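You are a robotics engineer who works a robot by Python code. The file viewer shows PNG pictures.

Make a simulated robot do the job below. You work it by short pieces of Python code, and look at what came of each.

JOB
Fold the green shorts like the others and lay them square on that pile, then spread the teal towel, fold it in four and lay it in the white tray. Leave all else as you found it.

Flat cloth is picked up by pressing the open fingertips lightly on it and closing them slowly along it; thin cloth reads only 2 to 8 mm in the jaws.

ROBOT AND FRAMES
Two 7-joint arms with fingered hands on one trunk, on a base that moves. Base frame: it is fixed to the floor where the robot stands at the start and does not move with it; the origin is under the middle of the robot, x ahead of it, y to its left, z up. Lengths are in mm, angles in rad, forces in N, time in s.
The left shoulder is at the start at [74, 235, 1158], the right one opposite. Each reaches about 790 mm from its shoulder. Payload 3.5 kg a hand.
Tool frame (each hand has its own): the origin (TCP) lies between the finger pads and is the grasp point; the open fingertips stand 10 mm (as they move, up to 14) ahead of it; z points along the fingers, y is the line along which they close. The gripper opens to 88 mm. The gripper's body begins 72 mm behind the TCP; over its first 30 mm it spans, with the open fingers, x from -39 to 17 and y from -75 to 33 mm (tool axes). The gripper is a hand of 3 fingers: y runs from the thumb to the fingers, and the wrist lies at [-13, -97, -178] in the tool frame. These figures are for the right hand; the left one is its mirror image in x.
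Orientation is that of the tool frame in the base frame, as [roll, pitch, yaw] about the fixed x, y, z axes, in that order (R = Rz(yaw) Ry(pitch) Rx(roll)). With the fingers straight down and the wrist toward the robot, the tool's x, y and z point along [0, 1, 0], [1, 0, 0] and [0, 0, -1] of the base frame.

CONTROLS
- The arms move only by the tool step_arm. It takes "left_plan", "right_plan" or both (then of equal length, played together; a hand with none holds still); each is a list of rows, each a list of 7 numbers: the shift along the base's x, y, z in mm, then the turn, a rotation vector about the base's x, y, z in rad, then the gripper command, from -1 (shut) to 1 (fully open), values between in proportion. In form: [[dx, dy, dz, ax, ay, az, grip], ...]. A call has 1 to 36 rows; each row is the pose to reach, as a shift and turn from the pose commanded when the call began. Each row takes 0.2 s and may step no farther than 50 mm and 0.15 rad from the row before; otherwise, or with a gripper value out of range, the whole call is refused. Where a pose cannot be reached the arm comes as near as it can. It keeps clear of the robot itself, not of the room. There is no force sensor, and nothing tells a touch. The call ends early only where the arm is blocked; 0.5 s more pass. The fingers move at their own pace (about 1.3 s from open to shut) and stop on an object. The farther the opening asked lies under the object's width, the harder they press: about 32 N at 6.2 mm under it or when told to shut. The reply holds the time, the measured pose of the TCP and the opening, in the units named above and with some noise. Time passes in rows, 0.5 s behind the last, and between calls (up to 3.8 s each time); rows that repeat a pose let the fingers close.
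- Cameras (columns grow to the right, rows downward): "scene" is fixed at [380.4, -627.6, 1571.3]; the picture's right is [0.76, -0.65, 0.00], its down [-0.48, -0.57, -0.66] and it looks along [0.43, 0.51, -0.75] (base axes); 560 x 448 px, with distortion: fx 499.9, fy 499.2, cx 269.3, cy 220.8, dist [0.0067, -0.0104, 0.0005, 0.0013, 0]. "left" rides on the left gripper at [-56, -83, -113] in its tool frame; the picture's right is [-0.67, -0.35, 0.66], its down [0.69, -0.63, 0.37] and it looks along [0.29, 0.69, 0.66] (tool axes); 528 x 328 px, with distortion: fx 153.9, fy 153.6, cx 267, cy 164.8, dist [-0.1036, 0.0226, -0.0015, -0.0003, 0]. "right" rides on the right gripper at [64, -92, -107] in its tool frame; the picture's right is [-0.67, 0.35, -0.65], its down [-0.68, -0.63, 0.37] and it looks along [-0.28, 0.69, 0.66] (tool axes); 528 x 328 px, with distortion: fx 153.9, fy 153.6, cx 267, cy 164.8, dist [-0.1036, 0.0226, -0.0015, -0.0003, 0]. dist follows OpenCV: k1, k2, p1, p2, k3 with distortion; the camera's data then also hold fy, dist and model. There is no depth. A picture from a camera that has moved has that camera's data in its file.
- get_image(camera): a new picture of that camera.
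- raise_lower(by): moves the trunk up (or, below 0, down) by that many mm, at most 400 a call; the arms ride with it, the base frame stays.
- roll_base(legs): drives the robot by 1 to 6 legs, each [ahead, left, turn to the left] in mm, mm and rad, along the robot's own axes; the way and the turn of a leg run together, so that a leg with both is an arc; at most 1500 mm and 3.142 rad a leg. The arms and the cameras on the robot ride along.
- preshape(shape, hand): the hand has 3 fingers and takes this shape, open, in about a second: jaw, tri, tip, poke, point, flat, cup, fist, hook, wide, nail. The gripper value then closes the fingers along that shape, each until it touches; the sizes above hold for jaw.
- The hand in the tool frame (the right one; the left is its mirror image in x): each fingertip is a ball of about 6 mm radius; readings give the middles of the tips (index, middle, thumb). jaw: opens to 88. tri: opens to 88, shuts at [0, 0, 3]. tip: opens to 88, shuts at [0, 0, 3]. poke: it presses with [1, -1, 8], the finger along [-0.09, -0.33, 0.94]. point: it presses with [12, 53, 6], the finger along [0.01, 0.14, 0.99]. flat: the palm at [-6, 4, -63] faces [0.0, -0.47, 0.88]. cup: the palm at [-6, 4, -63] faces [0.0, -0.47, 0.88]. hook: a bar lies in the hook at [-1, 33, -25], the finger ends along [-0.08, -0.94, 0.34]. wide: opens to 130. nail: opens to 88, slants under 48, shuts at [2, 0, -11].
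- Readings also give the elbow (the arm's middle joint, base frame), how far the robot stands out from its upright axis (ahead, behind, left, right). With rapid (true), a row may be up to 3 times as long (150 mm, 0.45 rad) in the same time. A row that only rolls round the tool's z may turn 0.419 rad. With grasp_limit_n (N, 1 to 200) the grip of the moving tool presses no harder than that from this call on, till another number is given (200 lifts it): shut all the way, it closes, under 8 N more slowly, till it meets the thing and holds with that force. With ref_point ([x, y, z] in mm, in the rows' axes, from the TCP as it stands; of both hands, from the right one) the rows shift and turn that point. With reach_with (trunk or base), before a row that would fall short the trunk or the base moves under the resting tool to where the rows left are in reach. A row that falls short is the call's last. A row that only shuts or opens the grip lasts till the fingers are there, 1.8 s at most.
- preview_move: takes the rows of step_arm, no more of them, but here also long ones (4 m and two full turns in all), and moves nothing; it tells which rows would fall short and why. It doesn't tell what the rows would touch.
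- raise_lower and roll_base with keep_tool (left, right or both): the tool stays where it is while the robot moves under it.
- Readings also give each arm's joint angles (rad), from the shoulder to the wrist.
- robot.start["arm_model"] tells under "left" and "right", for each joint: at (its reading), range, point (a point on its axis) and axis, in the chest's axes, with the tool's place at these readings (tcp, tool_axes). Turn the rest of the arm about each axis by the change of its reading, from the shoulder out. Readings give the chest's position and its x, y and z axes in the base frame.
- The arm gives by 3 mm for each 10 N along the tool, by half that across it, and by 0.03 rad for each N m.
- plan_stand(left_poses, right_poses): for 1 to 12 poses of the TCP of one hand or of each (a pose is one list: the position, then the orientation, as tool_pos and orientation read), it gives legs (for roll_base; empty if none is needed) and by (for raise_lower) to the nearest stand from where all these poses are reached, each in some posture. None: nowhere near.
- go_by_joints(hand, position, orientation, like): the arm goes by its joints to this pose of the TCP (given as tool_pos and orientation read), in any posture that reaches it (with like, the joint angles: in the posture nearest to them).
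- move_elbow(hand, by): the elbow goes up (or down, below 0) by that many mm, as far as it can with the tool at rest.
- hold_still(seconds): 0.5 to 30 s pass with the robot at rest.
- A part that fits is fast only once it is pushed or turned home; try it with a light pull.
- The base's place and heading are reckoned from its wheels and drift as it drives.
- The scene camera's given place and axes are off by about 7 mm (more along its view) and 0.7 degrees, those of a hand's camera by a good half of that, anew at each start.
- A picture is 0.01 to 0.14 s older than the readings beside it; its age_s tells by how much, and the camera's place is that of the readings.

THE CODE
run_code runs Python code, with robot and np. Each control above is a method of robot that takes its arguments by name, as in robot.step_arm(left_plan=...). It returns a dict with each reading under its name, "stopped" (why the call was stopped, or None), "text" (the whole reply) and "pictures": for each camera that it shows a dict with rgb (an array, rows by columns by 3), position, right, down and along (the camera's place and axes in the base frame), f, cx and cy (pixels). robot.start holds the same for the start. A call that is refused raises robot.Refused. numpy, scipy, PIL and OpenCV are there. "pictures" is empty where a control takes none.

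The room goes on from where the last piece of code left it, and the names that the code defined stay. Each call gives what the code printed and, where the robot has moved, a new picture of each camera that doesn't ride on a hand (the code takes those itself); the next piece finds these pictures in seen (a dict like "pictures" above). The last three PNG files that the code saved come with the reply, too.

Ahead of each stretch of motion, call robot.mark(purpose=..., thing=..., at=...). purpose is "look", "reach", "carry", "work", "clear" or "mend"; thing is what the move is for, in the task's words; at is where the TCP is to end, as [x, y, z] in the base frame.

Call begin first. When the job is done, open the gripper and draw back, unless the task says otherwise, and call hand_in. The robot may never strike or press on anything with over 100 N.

Request:
begin()

```text
The code runs in /workdir/runs/start0.
clock: 0.0
left_tool_pos: [515.7, 97.7, 1047.0]
left_orientation: [-3.14, 0.0, 1.571]
left_grip_width: 87.7
left_shape: jaw
left_fingertips: [[-5.6, 48.5, 1.9], [9.5, 50.1, 3.1], [-0.1, -50.6, 1.0]]
left_joint angles: [1.464, 0.883, -0.925, 1.983, 1.695, -2.059, 1.977]
left_elbow: [340.0, 378.0, 1154.0]
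right_tool_pos: [451.2, -333.4, 940.1]
right_orientation: [3.142, 0.003, 1.571]
right_grip_width: 87.5
right_shape: jaw
right_fingertips: [[4.8, 49.6, 1.3], [-9.3, 50.1, 3.1], [-0.2, -50.1, 1.2]]
right_joint angles: [0.335, 0.901, 0.091, 2.225, 1.438, -1.997, 1.183]
right_elbow: [143.0, -471.0, 968.0]
trunk travel left (down, up): [-225.0, 230.0]
robot x, y, heading: [0.1, -1.5, 0.002]
stands out: [580.0, 250.0, 440.0, 550.0]
chest position: [15.6, -0.8, 1148.0]
chest axes: [[0.9898, 0.0001, -0.1427], [0.0, 1.0, 0.0007], [0.1427, -0.0007, 0.9898]]
at 0 s; pictures: scene
```

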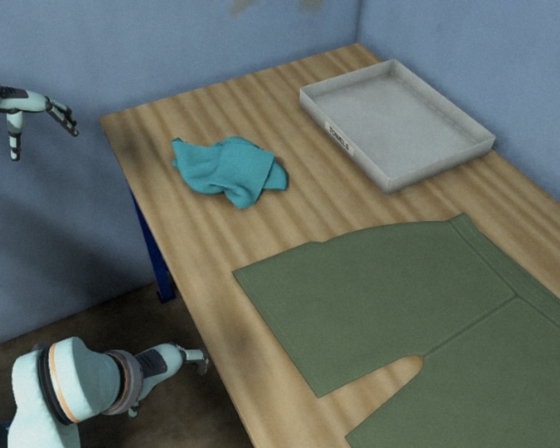

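```python
from PIL import Image
import cv2, json
print({k:(v if k not in('pictures','text') else None) for k,v in robot.start.items()})
def grab(cam):
    r=robot.get_image(camera=cam)
    p=r['pictures'][cam]
    return p
P={}
for c in ['scene','left','right']:
    P[c]=grab(c)
    print(c,{k:v for k,v in P[c].items() if k!='rgb'})
    Image.fromarray(P[c]['rgb']).resize((P[c]['rgb'].shape[1]*2,P[c]['rgb'].shape[0]*2),Image.LANCZOS).save(f'{c}.png')
```

```text
{'stopped': None, 'text': None, 'clock': 0.0, 'left_tool_pos': [515.7, 97.7, 1047.0], 'left_orientation': [-3.14, 0.0, 1.571], 'left_grip_width': 87.7, 'left_shape': 'jaw', 'left_fingertips': [[-5.6, 48.5, 1.9], [9.5, 50.1, 3.1], [-0.1, -50.6, 1.0]], 'left_joint angles': [1.464, 0.883, -0.925, 1.983, 1.695, -2.059, 1.977], 'left_elbow': [340.0, 378.0, 1154.0], 'right_tool_pos': [451.2, -333.4, 940.1], 'right_orientation': [3.142, 0.003, 1.571], 'right_grip_width': 87.5, 'right_shape': 'jaw', 'right_fingertips': [[4.8, 49.6, 1.3], [-9.3, 50.1, 3.1], [-0.2, -50.1, 1.2]], 'right_joint angles': [0.335, 0.901, 0.091, 2.225, 1.438, -1.997, 1.183], 'right_elbow': [143.0, -471.0, 968.0], 'trunk travel left (down, up)': [-225.0, 230.0], 'robot x, y, heading': [0.1, -1.5, 0.002], 'stands out': [580.0, 250.0, 440.0, 550.0], 'chest position': [15.6, -0.8, 1148.0], 'chest axes': [[0.9898, 0.0001, -0.1427], [0.0, 1.0, 0.0007], [0.1427, -0.0007, 0.9898]], 'pictures': None, 'arm_model': {'left': {'at': [1.46468, 0.88383, -0.92485, 1.98269, 1.69437, -2.05862, 1.97763], 'range': [[-1.15192, 2.96706], [-0.40143, 2.56563], [-2.56563, 2.56563], [0.03491, 2.51327], [-2.86234, 2.86234], [-2.86234, 2.86234], [-3.00197, 3.00197]], 'point': [[36.5, 173.8, 0.7], [56.2, 236.0, 17.7], [131.1, 285.9, 25.0], [320.4, 379.3, 51.6], [359.7, 297.4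, 82.5], [384.3, 112.0, 135.5], [423.4, 112.0, 96.8]], 'axis': [[0.0008, -0.9555, -0.2948], [0.103, -0.2932, 0.9505], [-0.8295, -0.5527, -0.0806], [0.2482, -0.2355, -0.9396], [-0.1265, 0.9538, -0.2725], [-0.9151, 0.342, -0.2139], [-0.7108, 0.0004, 0.7034]], 'slides': [False, False, False, False, False, False, False], 'tcp': [505.9, 99.2, -26.5], 'tool_axes': [[-0.0005, 1.0, -0.0011], [0.9895, 0.0006, 0.1444], [0.1444, -0.001, -0.9895]]}, 'right': {'at': [0.33545, 0.90146, 0.09093, 2.22529, 1.43745, -1.99666, 1.18264], 'range': [[-1.15192, 2.96706], [-0.40143, 2.56563], [-2.56563, 2.56563], [0.03491, 2.51327], [-2.86234, 2.86234], [-2.86234, 2.86234], [-3.00197, 3.00197]], 'point': [[36.4, -172.2, 1.0], [43.0, -239.3, 2.1], [67.6, -308.9, -49.9], [151.8, -470.3, -160.0], [226.0, -441.4, -106.5], [335.9, -344.0, 20.8], [375.1, -344.2, -17.8]], 'axis': [[-0.001, -0.9551, 0.2962], [-0.9433, -0.0974, -0.3172], [0.273, -0.7711, -0.5752], [-0.2735, -0.6355, 0.722], [0.5655, 0.501, 0.6551], [0.9192, -0.3268, 0.22], [0.7114, -0.0028, -0.7028]], 'slides': [False, False, False, False, False, False, False], 'tcp': [457.6, -332.0, -141.1], 'tool_axes': [[-0.0001, 1.0, -0.0041], [0.9894, 0.0007, 0.1452], [0.1452, -0.0041, -0.9894]]}}}
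scene {'position': array([ 380.4, -627.6, 1571.3]), 'right': array([ 0.7633, -0.6461,  0.    ]), 'down': array([-0.484 , -0.5718, -0.6624]), 'along': array([ 0.4279,  0.5056, -0.7492]), 'f': 499.9, 'cx': 269.3, 'cy': 220.8, 'fy': 499.2, 'dist': array([ 0.0067, -0.0104,  0.0005,  0.0013,  0.    ]), 'model': 'radial', 'age_s': 0.08}
left {'position': array([ 433.2,   42.9, 1160.6]), 'right': array([-0.3496, -0.6693, -0.6557]), 'down': array([-0.6297,  0.6861, -0.3645]), 'along': array([ 0.6938,  0.2854, -0.6612]), 'f': 153.9, 'cx': 267.0, 'cy': 164.8, 'fy': 153.6, 'dist': array([-0.1036,  0.0226, -0.0015, -0.0003,  0.    ]), 'model': 'radial', 'age_s': 0.045}
right {'position': array([ 359.4, -269.4, 1046.9]), 'right': array([ 0.3506, -0.6693,  0.6551]), 'down': array([-0.6307, -0.6858, -0.3632]), 'along': array([ 0.6923, -0.2858, -0.6626]), 'f': 153.9, 'cx': 267.0, 'cy': 164.8, 'fy': 153.6, 'dist': array([-0.1036,  0.0226, -0.0015, -0.0003,  0.    ]), 'model': 'radial', 'age_s': 0.053}
at 0 s; pictures: scene.png, left.png, right.png
```

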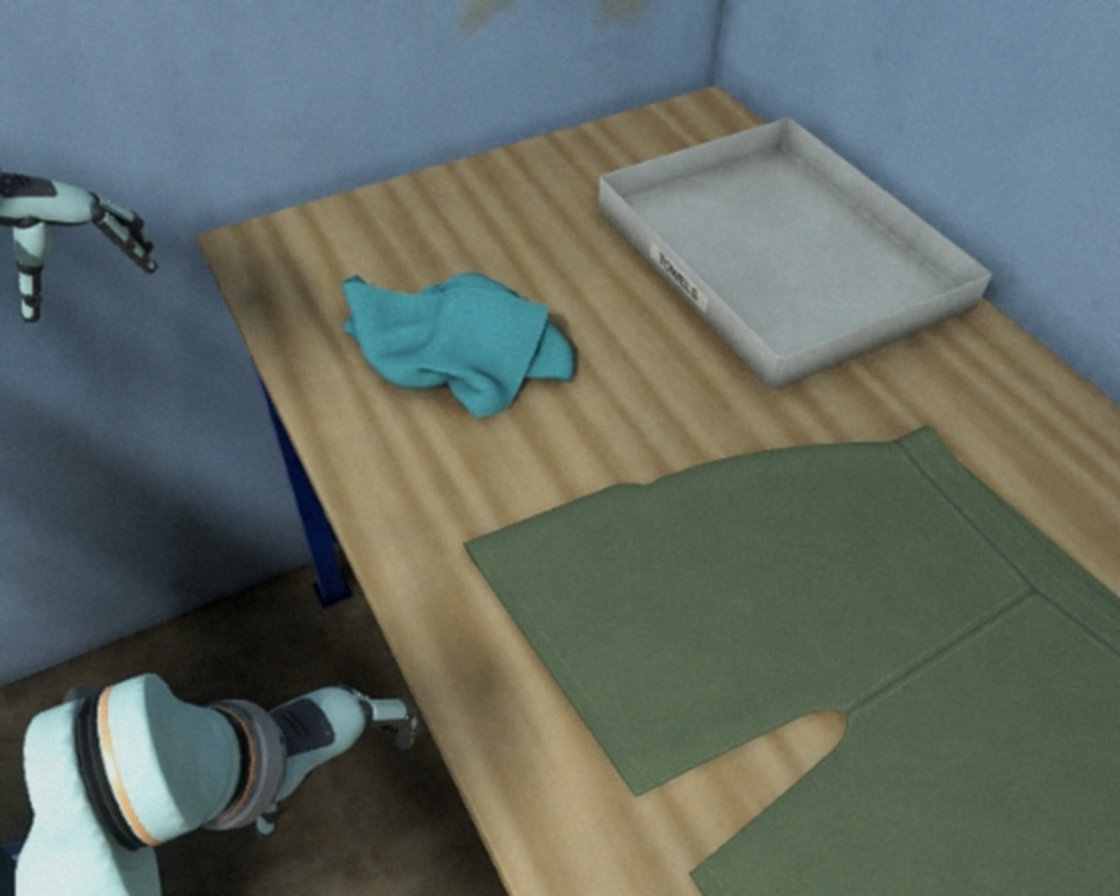

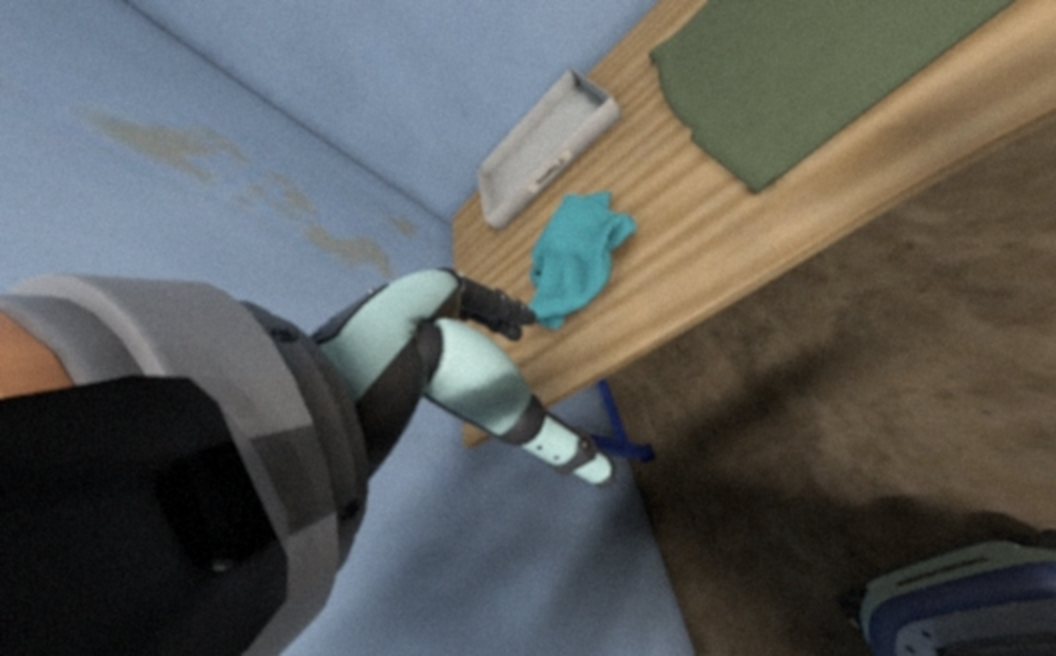

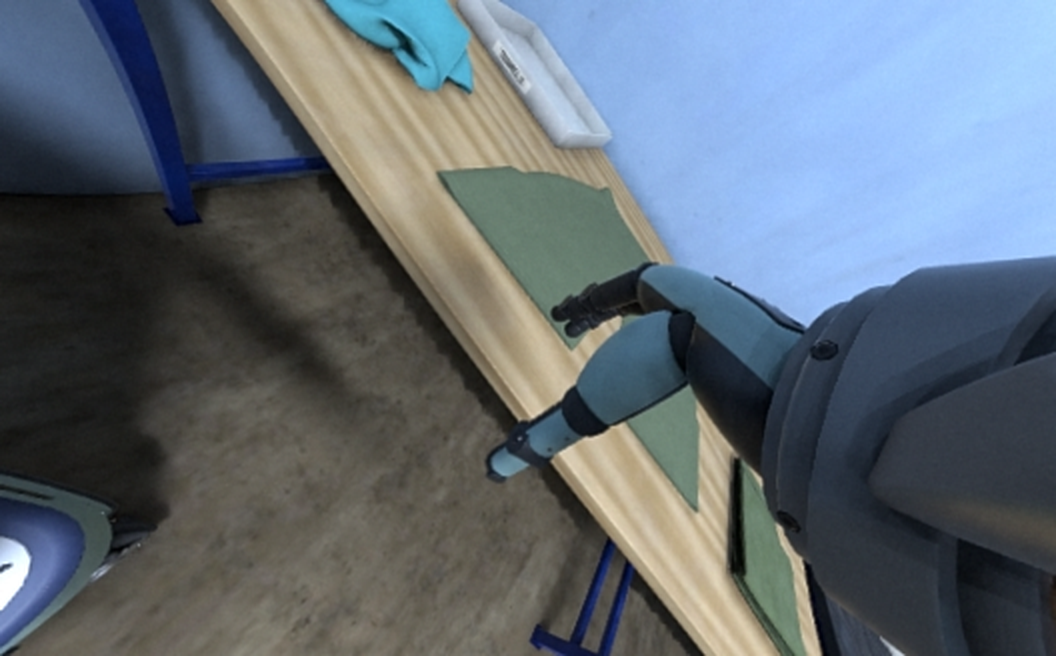

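```python
from scipy.spatial.transform import Rotation as Rot
def K(p): return np.array([[p['f'],0,p['cx']],[0,p.get('fy',p['f']),p['cy']],[0,0,1.]])
def Rc(p): return np.array([p['right'],p['down'],p['along']],float)
def ray(p,u,v):
    x=cv2.undistortPointsIter(np.array([[[u,v]]],float),K(p),np.array(p['dist'],float),None,None,(3,100,1e-9))[0,0]
    d=Rc(p).T@np.array([x[0],x[1],1.]); return np.array(p['position'],float),d/np.linalg.norm(d)
def onz(p,u,v,z):
    o,d=ray(p,u,v); return o+d*(z-o[2])/d[2]
def proj(p,X):
    X=np.atleast_2d(np.array(X,float)); c=(X-np.array(p['position']))@Rc(p).T
    x=c[:,0]/c[:,2]; y=c[:,1]/c[:,2]; k1,k2,p1,p2,k3=p['dist']; r2=x*x+y*y
    f=1+k1*r2+k2*r2**2+k3*r2**3
    xd=x*f+2*p1*x*y+p2*(r2+2*x*x); yd=y*f+p1*(r2+2*y*y)+2*p2*x*y
    uv=np.stack([p['f']*xd+p['cx'],p.get('fy',p['f'])*yd+p['cy']],1)
    uv[(c[:,2]<=0)|(r2>9)]=-1e4
    return uv
def tri(obs):
    A=np.zeros((3,3));b=np.zeros(3);rs=[]
    for p,u,v in obs:
        o,d=ray(p,u,v);M=np.eye(3)-np.outer(d,d);A+=M;b+=M@o;rs.append((o,M))
    X=np.linalg.solve(A,b); return X.round(1),[round(float(np.linalg.norm(M@(X-o))),1) for o,M in rs]
S,L,Rr=P['scene'],P['left'],P['right']
def h(u,v): return (u-.5)/2,(v-.5)/2
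print('hem L outer',tri([(S,*h(465,544)),(L,*h(756,193)),(Rr,*h(438,172))]))
print('waist L',tri([(S,*h(930,425)),(L,*h(651,54)),(Rr,*h(610,188))]))
print('hem L inner',tri([(S,*h(638,796)),(Rr,*h(572,349))]))
print('table corner near',tri([(S,*h(197,238)),(L,*h(466,440))]))
print('tray',tri([(S,*h(990,272)),(L,*h(570,70)),(Rr,*h(612,136))]))
print('tray',tri([(S,*h(778,358)),(L,*h(612,98))]))
print('tray',tri([(S,*h(600,178)),(L,*h(479,168))]))
def ortho(p,z,x0,x1,y0,y1,s=1.0,grid=100,name=None):
    # picture: up=+x, left=+y
    W=int((y1-y0)*s);H=int((x1-x0)*s)
    yy,xx=np.meshgrid(y1-(np.arange(W)+.5)/s,x1-(np.arange(H)+.5)/s)
    uv=proj(p,np.stack([xx.ravel(),yy.ravel(),np.full(xx.size,z)],1)).astype(np.float32)
    im=cv2.remap(p['rgb'],uv[:,0].reshape(H,W),uv[:,1].reshape(H,W),cv2.INTER_CUBIC)
    im=np.ascontiguousarray(im)
    if grid:
        ov=im.copy()
        for x in range(int(np.ceil(x0/grid))*grid,int(x1)+1,grid):
            r=int((x1-x)*s);cv2.line(ov,(0,r),(W,r),(255,255,0),1);cv2.putText(im,str(x),(2,r-3),0,.4,(255,255,255),1);cv2.putText(ov,str(x),(2,r-3),0,.4,(255,255,255),1)
        for y in range(int(np.ceil(y0/grid))*grid,int(y1)+1,grid):
            c=int((y1-y)*s);cv2.line(ov,(c,0),(c,H),(255,255,0),1);cv2.putText(im,str(y),(c+2,12),0,.4,(255,255,255),1);cv2.putText(ov,str(y),(c+2,12),0,.4,(255,255,255),1)
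        im=cv2.addWeighted(ov,.3,im,.7,0)
    if name: Image.fromarray(im).save(name)
    return im
```

```text
hem L outer (array([ 689.1, -160.2,  801.3]), [4.9, 5.2, 2.2])
waist L (array([1134.2, -358.8,  814.2]), [1.6, 1.9, 3.0])
hem L inner (array([ 642.6, -438.1,  798.8]), [2.0, 2.0])
table corner near (array([697. , 376.8, 843.9]), [2.7, 2.7])
tray (array([1353.5, -274.3,  845.5]), [2.7, 4.7, 5.8])
tray (array([1059.6, -210.5,  850.2]), [2.0, 2.0])
tray (array([1041.6,   54.9,  957.8]), [16.0, 16.0])
at 0 s; pictures: none, as the robot has not moved
```

```python
ortho(S,802,500,1500,-900,600,0.8,name='a.png')
ortho(Rr,802,300,1500,-1700,400,0.6,name='b.png')
ortho(L,802,300,1500,-900,700,0.6,name='c.png')
```

```text
at 0 s; pictures: a.png, b.png, c.png
```

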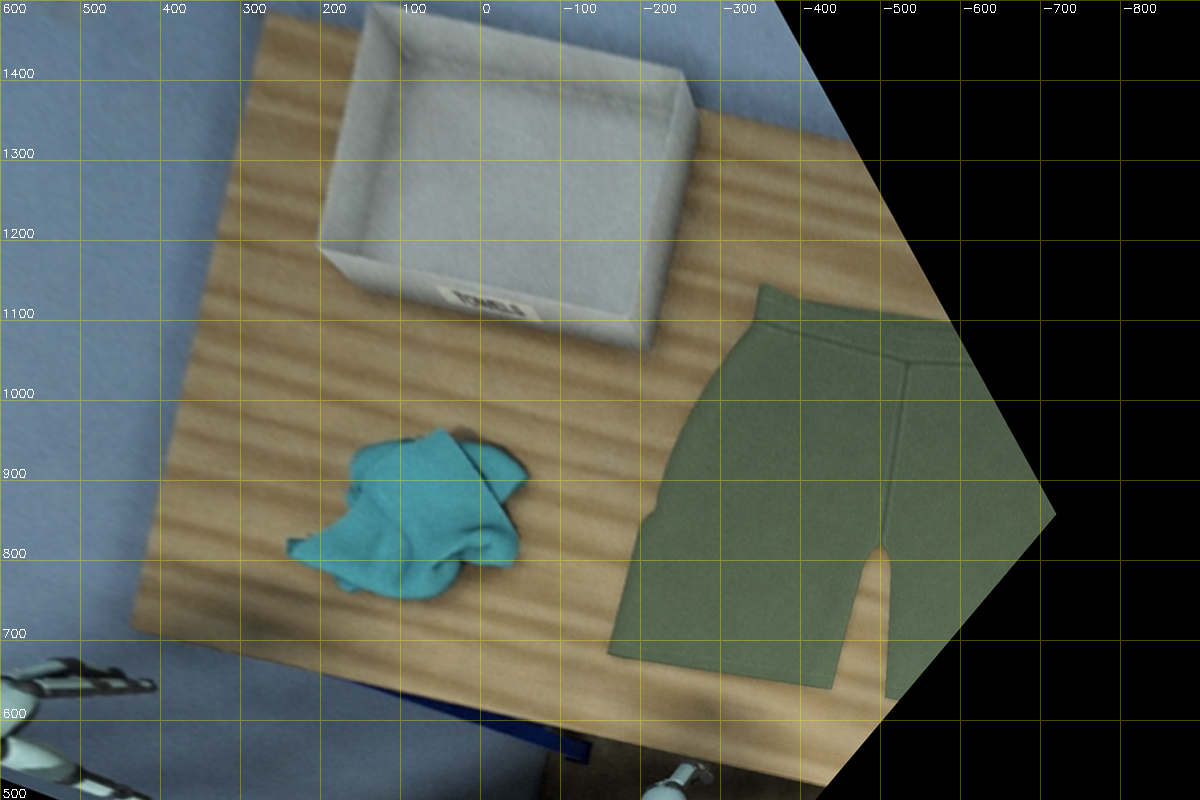

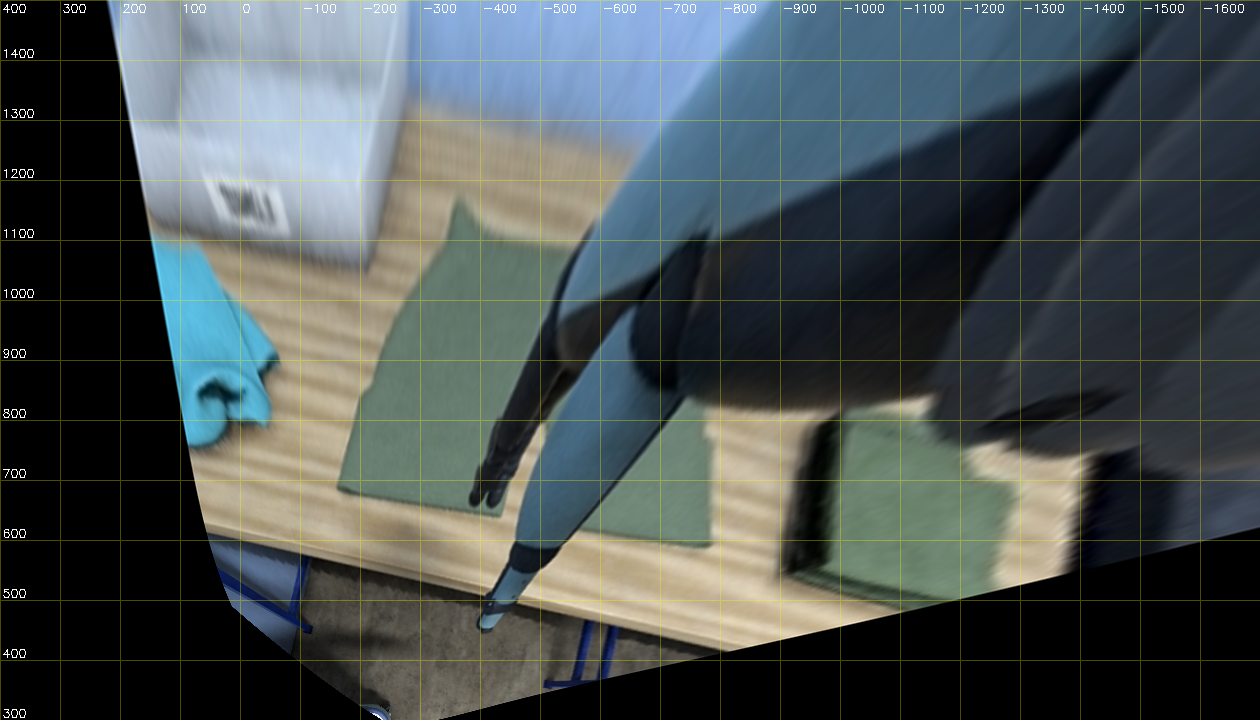

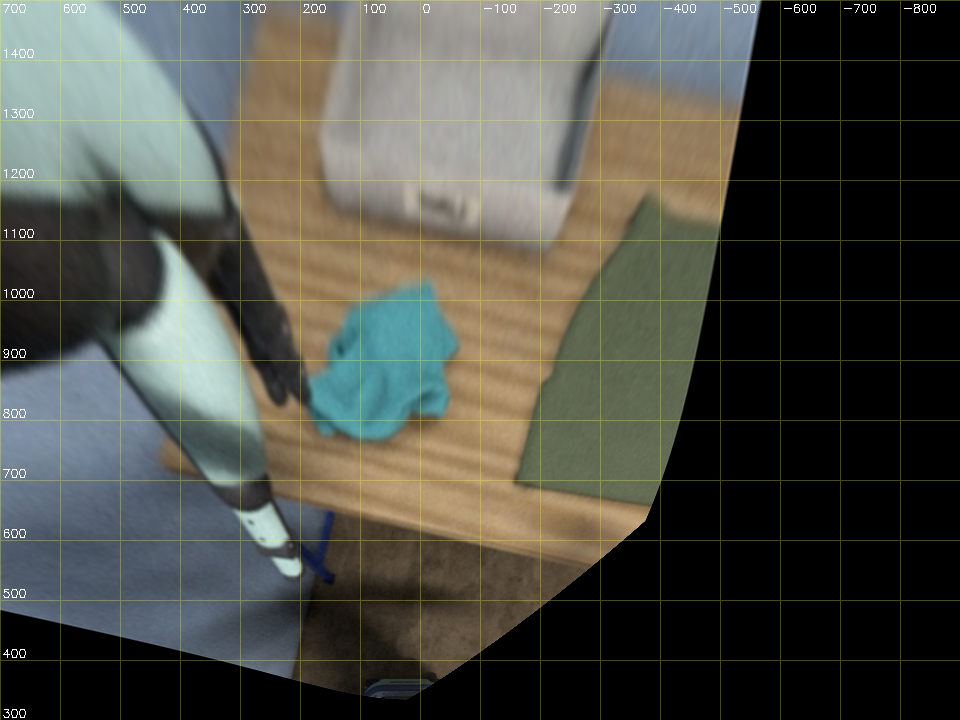

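```python
def avg(cam,n=6):
    ps=[grab(cam) for i in range(n)]
    p=dict(ps[-1]); p['rgb']=np.clip(np.mean([q['rgb'].astype(float) for q in ps],0)+.5,0,255).astype(np.uint8)
    for k in ['position','right','down','along']: p[k]=np.mean([q[k] for q in ps],0)
    return p
def crop(p,u0,u1,v0,v1,s,name,gam=1.0):
    im=p['rgb'][v0:v1,u0:u1]
    im=cv2.resize(im,None,fx=s,fy=s,interpolation=cv2.INTER_CUBIC)
    if gam!=1: im=(255*(im/255.)**gam).astype(np.uint8)
    Image.fromarray(im).save(name); return im
S0=avg('scene');R0=avg('right');L0=avg('left')
crop(R0,330,460,200,328,7,'a.png',0.7)
crop(S0,150,310,115,225,6,'b.png')
for z in [0,100,200,300]:
    print(z,'base',onz(R0,*h(110,510),z).round(),onz(R0,*h(150,528),z).round(),onz(L0,*h(870,590),z).round(),onz(L0,*h(990,545),z).round())
print('legs',onz(R0,*h(183,222),0),onz(R0,*h(560,648),0),onz(S0,*h(332,600),0),onz(L0,*h(650,455),0))
print(robot.get_image(camera='scene')['clock'])
```

```text
0 base [ 211. -107.    0.] [ 208. -180.    0.] [211. 118.   0.] [ 219. -117.    0.]
100 base [ 226. -123.  100.] [ 223. -189.  100.] [230. 111. 100.] [ 238. -103.  100.]
200 base [ 240. -138.  200.] [ 237. -197.  200.] [250. 105. 200.] [256. -89. 200.]
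300 base [ 254. -154.  300.] [ 252. -206.  300.] [269.  98. 300.] [275. -75. 300.]
legs [736.04105214 379.19972085   0.        ] [  356.05071895 -1437.63648772     0.        ] [ 7.35897913e+02  3.82740580e+02 -2.27373675e-13] [751.26788905 384.22169263   0.        ]
Traceback (most recent call last):
  File "code4", line 18, in <module>
    print(robot.get_image(camera='scene')['clock'])
          ~~~~~~~~~~~~~~~~~~~~~~~~~~~~~~~^^^^^^^^^
KeyError: 'clock'
at 0 s; pictures: a.png, b.png
```

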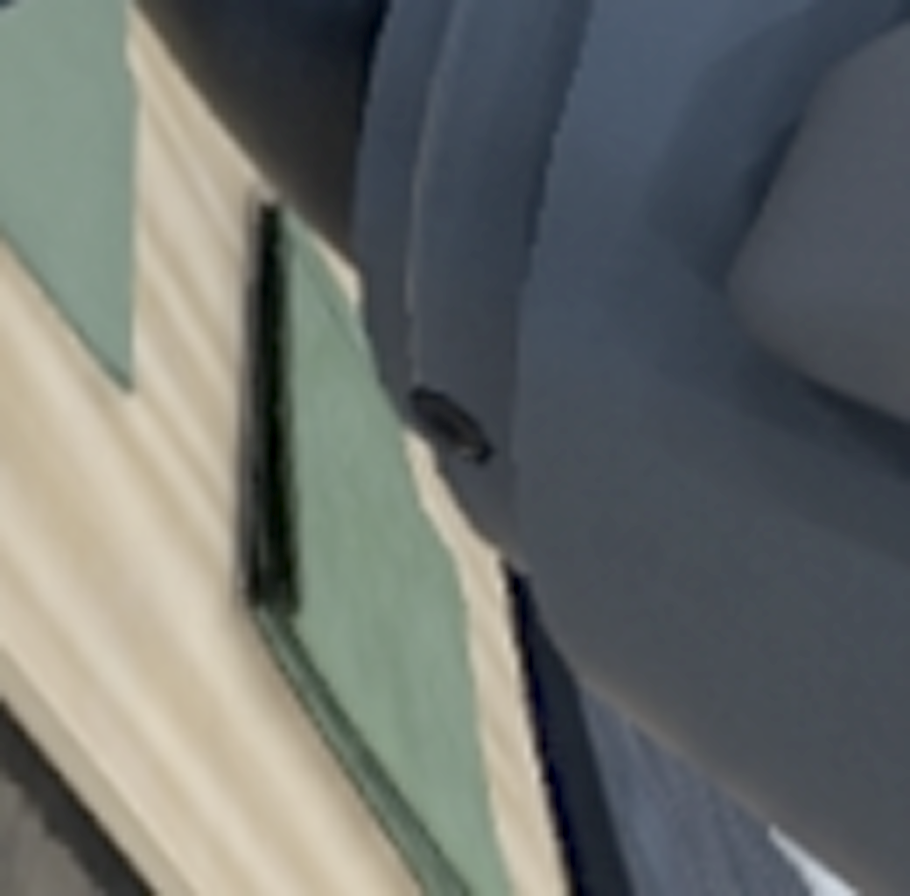

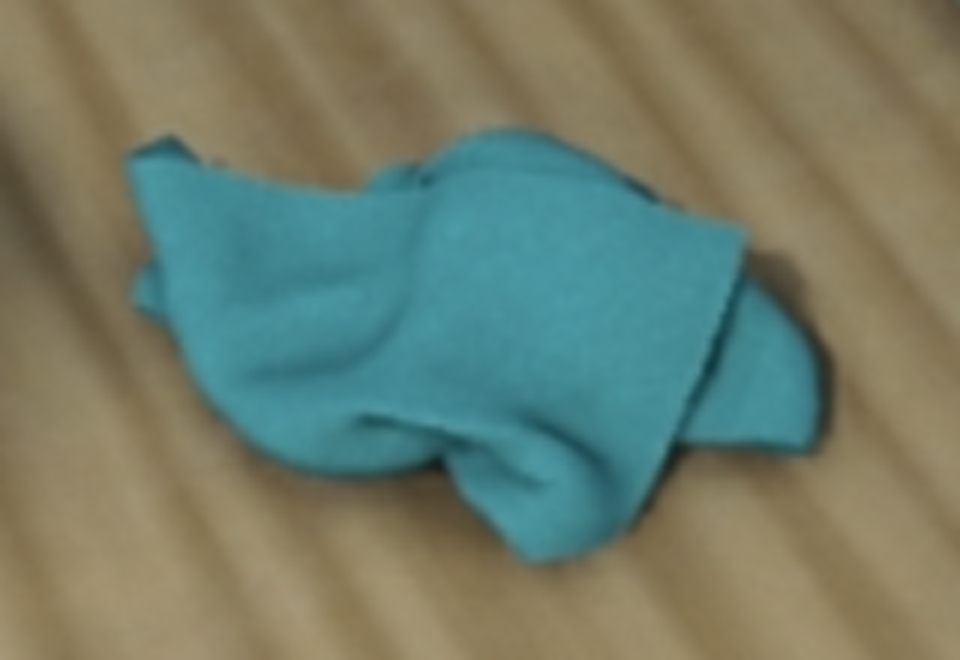

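```python
TH=-0.23
def T2B(u,v): return np.array([u*np.cos(TH)-v*np.sin(TH),u*np.sin(TH)+v*np.cos(TH)])
def B2T(p): return np.array([p[0]*np.cos(TH)+p[1]*np.sin(TH),-p[0]*np.sin(TH)+p[1]*np.cos(TH)])
pts={'hemLo':(465,544),'waistL':(930,425),'hemLi':(638,796),'hemRi':(690,874),'crotch':(838,712),'waistC':(1034,591),'edge1':(197,238),'edge2':(510,894),'far':(718,86)}
for k,v in pts.items():
    X=onz(S0,*h(*v),801); print(k,X.round(),B2T(X).round())
X=onz(R0,*h(697,511),801);print('hemRo',X.round(),B2T(X).round())
def ori(yaw=0,tilt=0):
    return (Rot.from_euler('z',yaw)*Rot.from_euler('y',-tilt)*Rot.from_euler('xyz',[np.pi,0,np.pi/2]))
def eul(R): return [float(a) for a in R.as_euler('xyz')]
for yl,yr in [(0,0),(-0.7,0.7),(-1.3,1.3)]:
    r=robot.plan_stand(left_poses=[[1110,-370,810]+eul(ori(TH+yl)),[1080,-690,820]+eul(ori(TH+yl))],right_poses=[[710,-190,810]+eul(ori(TH+yr)),[620,-760,820]+eul(ori(TH+yr))])
    print(r['text'])
    r=robot.plan_stand(right_poses=[[1110,-370,810]+eul(ori(TH+yr)),[1080,-690,820]+eul(ori(TH+yr))],left_poses=[[710,-190,810]+eul(ori(TH+yl)),[620,-760,820]+eul(ori(TH+yl))])
    print(r['text'])
```

```text
hemLo [ 684. -161.  801.] [703.  -0.]
waistL [1147. -353.  801.] [1197.  -82.]
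hemLi [ 640. -440.  801.] [ 724. -282.]
hemRi [ 629. -507.  801.] [ 728. -351.]
crotch [ 816. -496.  801.] [ 908. -297.]
waistC [1046. -535.  801.] [1141. -283.]
edge1 [714. 432. 801.] [596. 583.]
edge2 [ 518. -432.  801.] [ 602. -303.]
far [1486.  264.  801.] [1387.  596.]
hemRo [ 591. -786.  801.] [ 755. -631.]
legs: None
by: None
legs: None
by: None
legs: None
by: None
legs: None
by: None
legs: None
by: None
legs: None
by: None
at 0 s; pictures: scene
```

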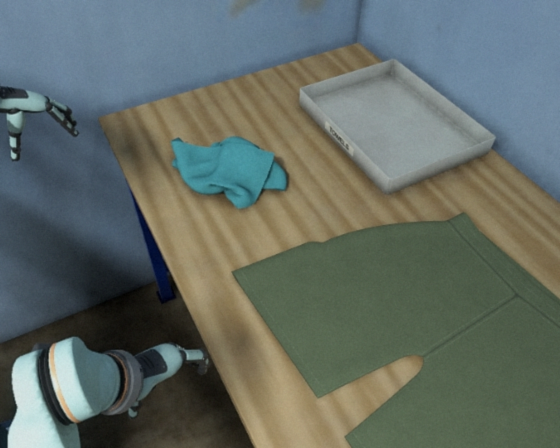

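```python
AM=robot.start['arm_model']
def rotm(a,t):
    x,y,z=a;Kx=np.array([[0,-z,y],[z,0,-x],[-y,x,0]]);return np.eye(3)+np.sin(t)*Kx+(1-np.cos(t))*Kx@Kx
AMn={s:dict(at=np.array(AM[s]['at']),rng=np.array(AM[s]['range']),pt=np.array(AM[s]['point']),ax=np.array(AM[s]['axis'])/np.linalg.norm(AM[s]['axis'],axis=1)[:,None],tcp=np.array(AM[s]['tcp']),R=Rot.from_matrix(np.array(AM[s]['tool_axes']).T).as_matrix()) for s in AM}
def fk(s,q,ch):
    m=AMn[s];R=ch[1].copy();t=ch[0].copy();ps=[];axs=[]
    for i in range(7):
        ps.append(R@m['pt'][i]+t);axs.append(R@m['ax'][i])
        Ri=rotm(m['ax'][i],q[i]-m['at'][i]);t=t+R@(m['pt'][i]-Ri@m['pt'][i]);R=R@Ri
    return R@m['tcp']+t,R@m['R'],np.array(ps),np.array(axs)
def chest(st): return np.array(st['chest position']),np.array(st['chest axes']).T
CH0=chest(robot.start)
for s in AM:
    p,R,ps,_=fk(s,robot.start[s+'_joint angles'],CH0);print(p.round(),R.round(2),ps.round())
def ik(s,p,R,ch,q0,it=60,marg=0.05):
    m=AMn[s];q=np.array(q0,float)
    for k in range(it):
        pp,RR,ps,ax=fk(s,q,ch)
        e=np.r_[(p-pp)/300,Rot.from_matrix(R@RR.T).as_rotvec()]
        if np.linalg.norm(e)<2e-3:break
        J=np.r_[np.cross(ax,pp-ps).T/300,ax.T]
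        for rep in range(2):
            dq=J.T@np.linalg.solve(J@J.T+0.003*np.eye(6),e)
            lim=((q<=m['rng'][:,0]+marg+1e-6)&(dq<0))|((q>=m['rng'][:,1]-marg-1e-6)&(dq>0))
            if not lim.any():break
            J[:,lim]=0
        dq*=min(1,0.4/(np.abs(dq).max()+1e-9))
        q=np.clip(q+dq,m['rng'][:,0]+marg,m['rng'][:,1]-marg)
    return q,float(np.linalg.norm(e)*300),ps
for pos in [[600,200,810],[700,200,810],[800,200,810],[900,200,810],[1100,-370,810]]:
    r=robot.plan_stand(left_poses=[pos+eul(ori(0))]);print(pos,r['text'].replace('\n',' '))
r=robot.preview_move(left_plan=[[200,100,-237,0,0,0,1],[300,100,-237,0,0,0,1],[400,100,-237,0,0,0,1]]);print(r['text'])
```

```text
[ 512.   98. 1049.] [[ 0.  1.  0.]
 [ 1. -0.  0.]
 [ 0.  0. -1.]] [[  52.  173. 1144.]
 [  74.  235. 1158.]
 [ 149.  285. 1154.]
 [ 340.  378. 1153.]
 [ 383.  296. 1178.]
 [ 415.  111. 1227.]
 [ 448.  111. 1183.]]
[ 448. -333.  943.] [[-0.  1.  0.]
 [ 1.  0. -0.]
 [-0.  0. -1.]] [[  52. -173. 1144.]
 [  58. -240. 1144.]
 [  75. -310. 1089.]
 [ 143. -471.  968.]
 [ 224. -442. 1010.]
 [ 351. -345. 1120.]
 [ 384. -345. 1076.]]
[600, 200, 810] legs: [] by: 0.0
[700, 200, 810] legs: [] by: -200.0
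[800, 200, 810] legs: [[75.0, 0.0, 0.0]] by: -200.0
[900, 200, 810] legs: [[225.0, 0.0, 0.0]] by: -100.0
[1100, -370, 810] legs: [[450.0, -300.0, 0.0], [0.0, 0.0, -0.262]] by: -100.0
left hand would fall short: row 2, 3 (row 2: the arm is stretched; short by 79.0 mm and 0.0 rad; no clear posture reaches the last pose from here; it does with the base 200.0 mm ahead and 0.0 to the left and the trunk moved by -150.0; with reach_with the robot looks for a place from which the rows are in reach)
left fingertips at the last pose, as now bent (base frame): [[963.0, 193.0, 810.0], [964.0, 208.0, 809.0], [864.0, 198.0, 811.0]]
at 0 s; pictures: scene
```

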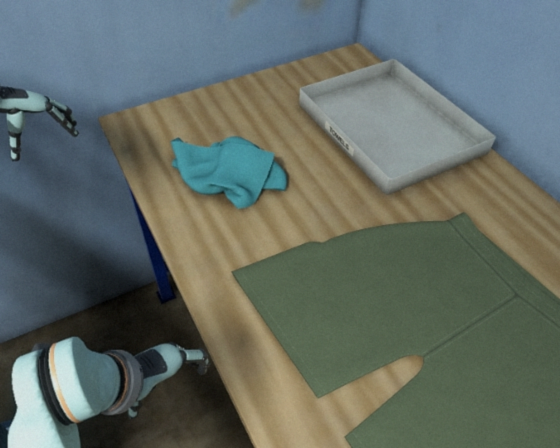

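```python
Q0={s:np.array(robot.start[s+'_joint angles']) for s in AM}
rng=np.random.default_rng(0)
def reach(s,p,R,ch,n=3):
    best=None
    for i in range(n):
        q0=Q0[s] if i==0 else Q0[s]+rng.normal(0,.5,7)
        q,e,ps=ik(s,np.array(p,float),R,ch,q0)
        if best is None or e<best[1]:best=(q,e,ps)
        if e<1:break
    return best
for dz in [0,-100,-200]:
  ch=(CH0[0]+[0,0,dz],CH0[1])
  for yaw,tilt in [(0,0),(0,.3),(0,.6),(.8,0),(1.57,0)]:
    ok=[x for x in range(200,960,20) if reach('right',[x,-235,810],ori(yaw,tilt),ch,2)[1]<1]
    print(dz,yaw,tilt,ok[0],ok[-1],len(ok))
```

```text
Traceback (most recent call last):
  File "code7", line 15, in <module>
    ok=[x for x in range(200,960,20) if reach('right',[x,-235,810],ori(yaw,tilt),ch,2)[1]<1]
                                        ~~~~~^^^^^^^^^^^^^^^^^^^^^^^^^^^^^^^^^^^^^^^^^
  File "code7", line 8, in reach
    q,e,ps=ik(s,np.array(p,float),R,ch,q0)
           ~~^^^^^^^^^^^^^^^^^^^^^^^^^^^^^
  File "code6", line 20, in ik
    e=np.r_[(p-pp)/300,Rot.from_matrix(R@RR.T).as_rotvec()]
                                       ~^~~~~
ValueError: matmul: Input operand 0 does not have enough dimensions (has 0, gufunc core with signature (n?,k),(k,m?)->(n?,m?) requires 1)
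at 0 s; pictures: none, as the robot has not moved
```

```python
def reach(s,p,R,ch,n=3):
    if isinstance(R,Rot):R=R.as_matrix()
    best=None
    for i in range(n):
        q0=Q0[s] if i==0 else Q0[s]+rng.normal(0,.5,7)
        q,e,ps=ik(s,np.array(p,float),R,ch,q0)
        if best is None or e<best[1]:best=(q,e,ps)
        if e<1:break
    return best
import time;t0=time.time()
for dz in [0,-100,-200]:
  ch=(CH0[0]+[0,0,dz],CH0[1])
  for yaw,tilt in [(0,0),(0,.3),(0,.6),(.8,0),(1.57,0)]:
    ok=[x for x in range(200,960,20) if reach('right',[x,-235,810],ori(yaw,tilt),ch,2)[1]<1]
    print(dz,yaw,tilt,ok[0],ok[-1],len(ok))
print(time.time()-t0)
```

```text
0 0 0 340 720 20
0 0 0.3 360 760 21
0 0 0.6 200 780 30
0 0.8 0 300 680 20
0 1.57 0 220 600 20
-100 0 0 400 740 18
-100 0 0.3 440 780 18
-100 0 0.6 440 820 20
-100 0.8 0 360 700 18
-100 1.57 0 280 640 19
-200 0 0 380 760 19
-200 0 0.3 460 800 18
-200 0 0.6 500 840 18
-200 0.8 0 340 700 19
-200 1.57 0 260 640 20
7.7294721603393555
at 0 s; pictures: none, as the robot has not moved
```

```python
def moved_cam(p,bx,by,bh):
    q=dict(p);Rz=Rot.from_euler('z',bh).as_matrix()
    q['position']=Rz@p['position']+[bx,by,0]
    for k in['right','down','along']:q[k]=Rz@p[k]
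    return q
pile=[np.r_[T2B(u,v),820] for u,v in[(720,-740),(1030,-740),(1030,-1080),(720,-1080)]]
def outline(c,n=10): return np.array([c[i]+(c[(i+1)%len(c)]-c[i])*t for i in range(len(c)) for t in np.linspace(0,1,n,endpoint=False)])
ims=[]
cands=[((300,-560,-0.25),(255,0,0)),((300,-650,0),(255,255,0)),((300,-480,-0.45),(255,0,255)),((300,-450,0.23),(0,255,0))]
for p in[L0,R0]:
    im=p['rgb'].copy()
    for (u,v,a),col in cands:
        uv=proj(moved_cam(p,*T2B(u,v),a+TH),outline(pile))
        cv2.polylines(im,[uv.astype(np.int32)],True,col,1)
    ims.append(im)
Image.fromarray(np.hstack(ims)).save('a.png')
```

```text
at 0 s; pictures: a.png
```

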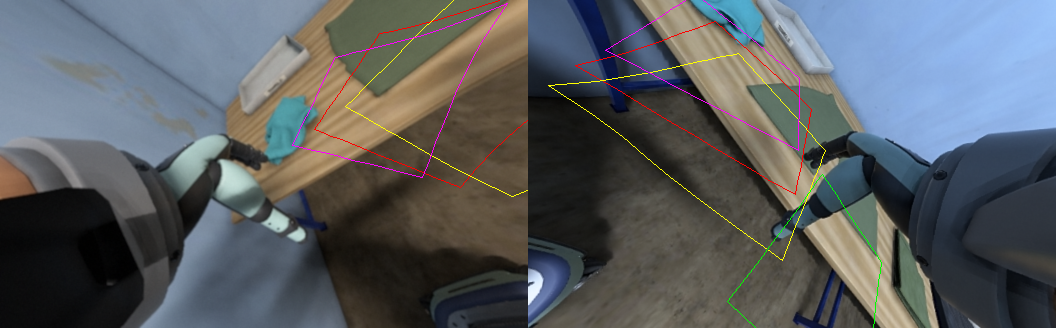

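```python
ST=dict(robot.start)
def upd(r):
    global ST
    ST={**ST,**{k:v for k,v in r.items() if k!='pictures'}}
    if r.get('stopped'):print('STOPPED',r['stopped'])
    return r
def show():
    for k in['clock','left_tool_pos','left_orientation','left_grip_width','right_tool_pos','right_orientation','right_grip_width','robot x, y, heading','chest position','trunk travel left (down, up)','stands out']:print(k,ST[k])
def leg_to(x,y,hd,frm=None):
    bx,by,bh=frm if frm is not None else ST['robot x, y, heading']
    d=np.array([x-bx,y-by]);c,s=np.cos(bh),np.sin(bh);d=np.array([c*d[0]+s*d[1],-s*d[0]+c*d[1]]);th=hd-bh
    if abs(th)>1e-4:
        ct=1/np.tan(th/2);d=th/2*np.array([ct*d[0]+d[1],-d[0]+ct*d[1]])
    return [float(d[0]),float(d[1]),float(th)]
bx,by=T2B(260,-560)
leg=leg_to(bx,by,TH-0.3);print(bx,by,leg)
robot.mark(purpose='look',thing='pile of folded shorts',at=[350,-1090,940])
r=upd(robot.roll_base(legs=[leg]));print(r['text'])
S1,L1,R1=avg('scene',3),avg('left'),avg('right')
crop(L1,0,528,0,328,2,'a.png');crop(R1,0,528,0,328,2,'b.png')
```

```text
125.48584952169196 -604.5273373221589 [281.7084758839302, -555.9490847955842, -0.532]
clock: 4.2
left_tool_pos: [615.9, -793.5, 1047.0]
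left_orientation: [-3.14, -0.002, 1.056]
left_grip_width: 87.7
left_shape: jaw
left_fingertips: [[-5.6, 48.5, 1.9], [9.5, 50.1, 3.1], [-0.1, -50.6, 1.0]]
left_joint angles: [1.466, 0.883, -0.925, 1.983, 1.696, -2.059, 1.977]
left_elbow: [602.0, -463.0, 1154.0]
right_tool_pos: [347.3, -1136.8, 940.1]
right_orientation: [-3.14, 0.002, 1.056]
right_grip_width: 87.7
right_shape: jaw
right_fingertips: [[4.8, 49.6, 1.3], [-9.3, 50.1, 3.1], [-0.2, -50.1, 1.2]]
right_joint angles: [0.335, 0.902, 0.091, 2.225, 1.44, -1.997, 1.183]
right_elbow: [11.0, -1105.0, 968.0]
trunk travel left (down, up): [-225.0, 230.0]
robot x, y, heading: [118.7, -624.1, -0.513]
stands out: [580.0, 250.0, 440.0, 550.0]
chest position: [132.4, -632.8, 1148.0]
chest axes: [[0.8612, -0.4878, -0.1427], [0.493, 0.87, 0.0006], [0.1238, -0.0708, 0.9898]]
at 4 s; pictures: scene, a.png, b.png
```

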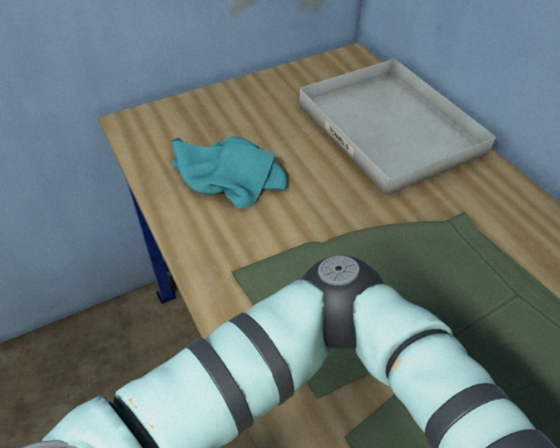

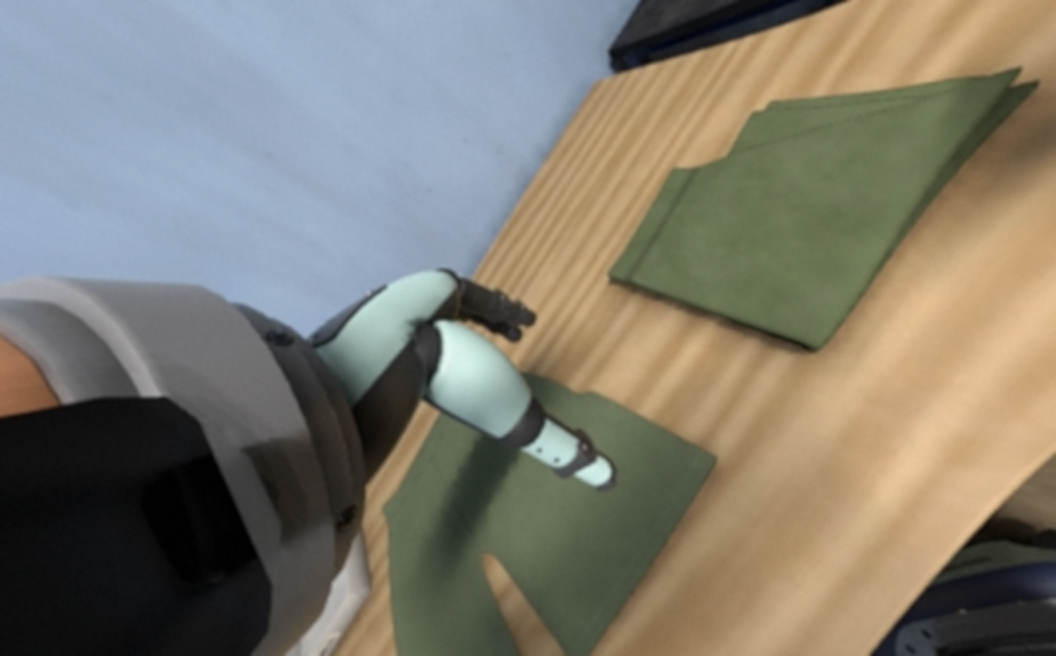

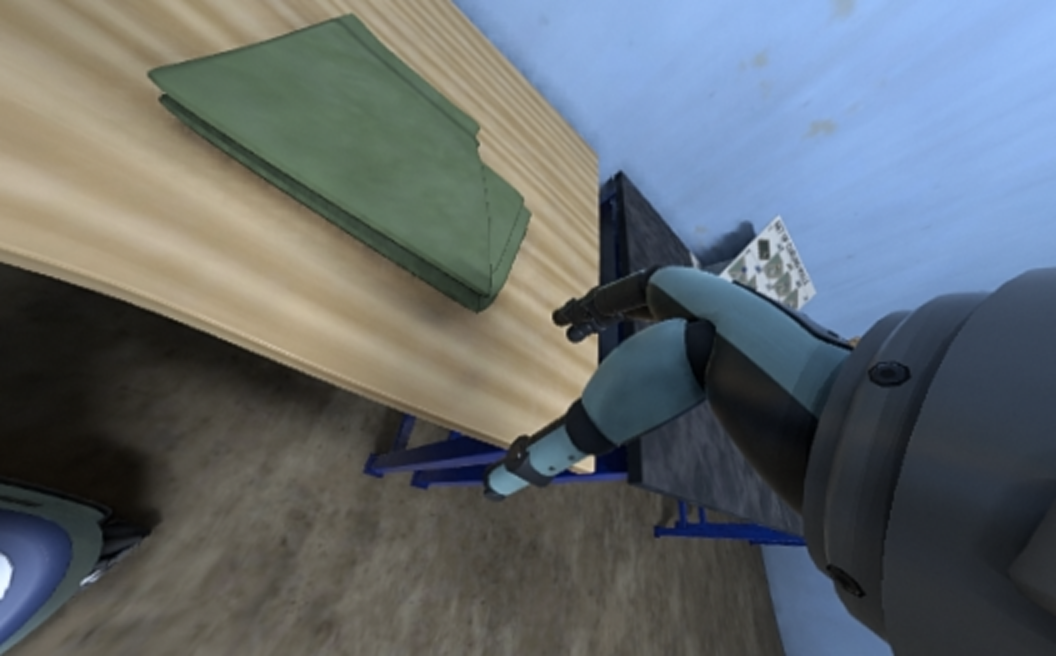

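```python
R1=avg('right',16);L1=avg('left',12)
im=crop(R1,345,425,95,175,11,'a.png')
Image.fromarray(np.rot90(im,1)).save('a.png')
print('near-left',tri([(L1,*h(818,349)),(R1,*h(148,73))]))
print('far-left',tri([(L1,*h(610,274)),(R1,*h(353,14))]))
print('far-right',tri([(L1,*h(675,167)),(R1,*h(479,130))]))
print('near-right',tri([(L1,*h(1022,67)),(R1,*h(490,295))]))
print('hem-right',tri([(L1,*h(753,112)),(R1,*h(523,198))]))
print('near-right low',tri([(L1,*h(1040,82)),(R1,*h(479,312))]))
a=ortho(L1,820,400,950,-1350,-750,1.3,50);b=ortho(R1,820,400,950,-1350,-750,1.3,50)
Image.fromarray(np.hstack([a,b])).save('b.png')
```

```text
near-left (array([ 540.1, -910.9,  822.6]), [1.3, 1.3])
far-left (array([ 797.8, -962.5,  820.5]), [0.9, 0.9])
far-right (array([  762.9, -1150.3,   815.2]), [3.9, 3.9])
near-right (array([  483.2, -1181. ,   819.3]), [1.5, 1.5])
hem-right (array([  676. , -1231.3,   814.4]), [2.9, 2.9])
near-right low (array([  471.7, -1180.4,   800.3]), [1.3, 1.3])
at 4 s; pictures: a.png, b.png
```

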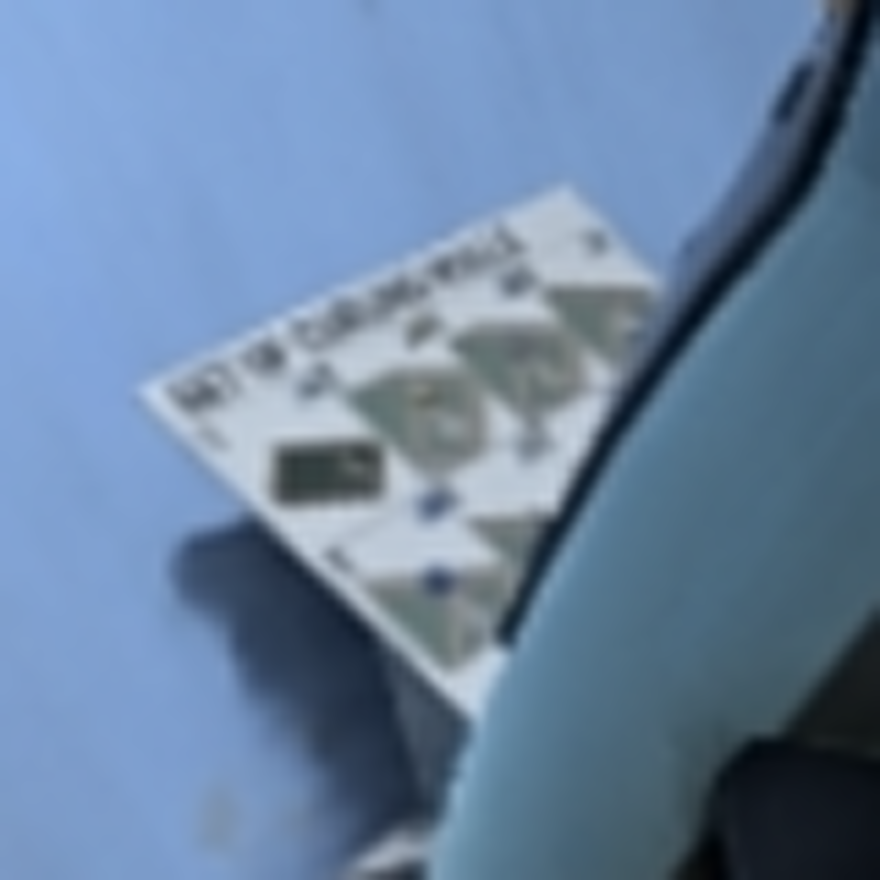

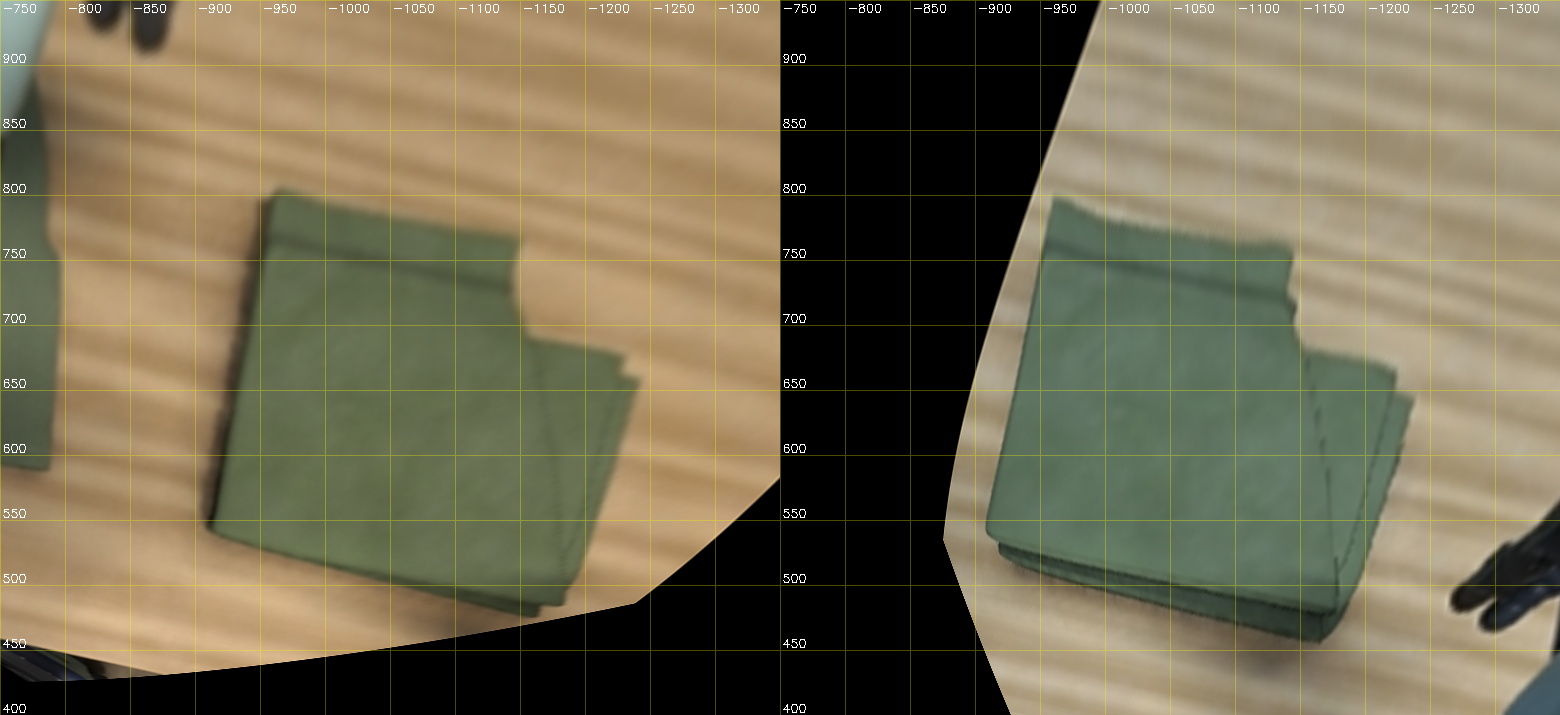

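```python
# undistorted virtual view of the card
def vview(p,u,v,f=900,W=700,H=600,name=None):
    o,d=ray(p,u,v);r=np.cross(d,[0,0,1]);r/=np.linalg.norm(r);dn=np.cross(d,r)
    xx,yy=np.meshgrid((np.arange(W)-W/2)/f,(np.arange(H)-H/2)/f)
    X=o+500*(d+xx.reshape(-1,1)*r+yy.reshape(-1,1)*dn)
    uv=proj(p,X).astype(np.float32)
    im=cv2.remap(p['rgb'],uv[:,0].reshape(H,W),uv[:,1].reshape(H,W),cv2.INTER_LANCZOS4)
    if name:Image.fromarray(im).save(name)
    return im
vview(R1,385,138,1700,800,700,'a.png')
def base_R(): return Rot.from_euler('z',ST['robot x, y, heading'][2])
def rob2B(p):
    b=ST['robot x, y, heading'];return base_R().apply(p)+[b[0],b[1],0]
def curR(s): return Rot.from_euler('xyz',ST[s+'_orientation'])
def prev(s,poses,g=1):
    rows=[list(np.array(p)-ST[s+'_tool_pos'])+list((R*curR(s).inv()).as_rotvec())+[g] for p,R in poses]
    return robot.preview_move(**{s+'_plan':[[float(x) for x in r] for r in rows]})['text']
for z in [800,700]:
  for x in [300,250,200,150,100,50]:
    R=base_R()*ori(1.9,0.3)
    print(z,x,prev('right',[(rob2B([350,-100,z]),R),(rob2B([x,0,z]),R)]).split('\n')[0])
```

```text
800 300 every row is in reach
800 250 every row is in reach
800 200 every row is in reach
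800 150 every row is in reach
800 100 every row is in reach
800 50 right hand would fall short: row 2 (row 2: the arm would meet the robot's body; short by 6.0 mm and 0.0 rad; the last pose is in reach with the trunk moved by 50.0 mm; with reach_with the robot looks for a place from which the rows are in reach)
700 300 every row is in reach
700 250 every row is in reach
700 200 every row is in reach
700 150 right hand would fall short: row 2 (row 2: the arm would meet the robot's body; short by 43.0 mm and 0.0 rad; the last pose is in reach with the trunk moved by -100.0 mm; with reach_with the robot looks for a place from which the rows are in reach)
700 100 right hand would fall short: row 2 (row 2: the arm would meet the robot's body; short by 95.0 mm and 0.0 rad; no clear posture reaches the last pose from here; it does with the base -100.0 mm ahead and 0.0 to the left; with reach_with the robot looks for a place from which the rows are in reach)
700 50 right hand would fall short: row 2 (row 2: the arm would meet the robot's body; short by 147.0 mm and 0.0 rad; no clear posture reaches the last pose from here; it does with the base -200.0 mm ahead and 0.0 to the left; with reach_with the robot looks for a place from which the rows are in reach)
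at 4 s; pictures: scene, a.png
```

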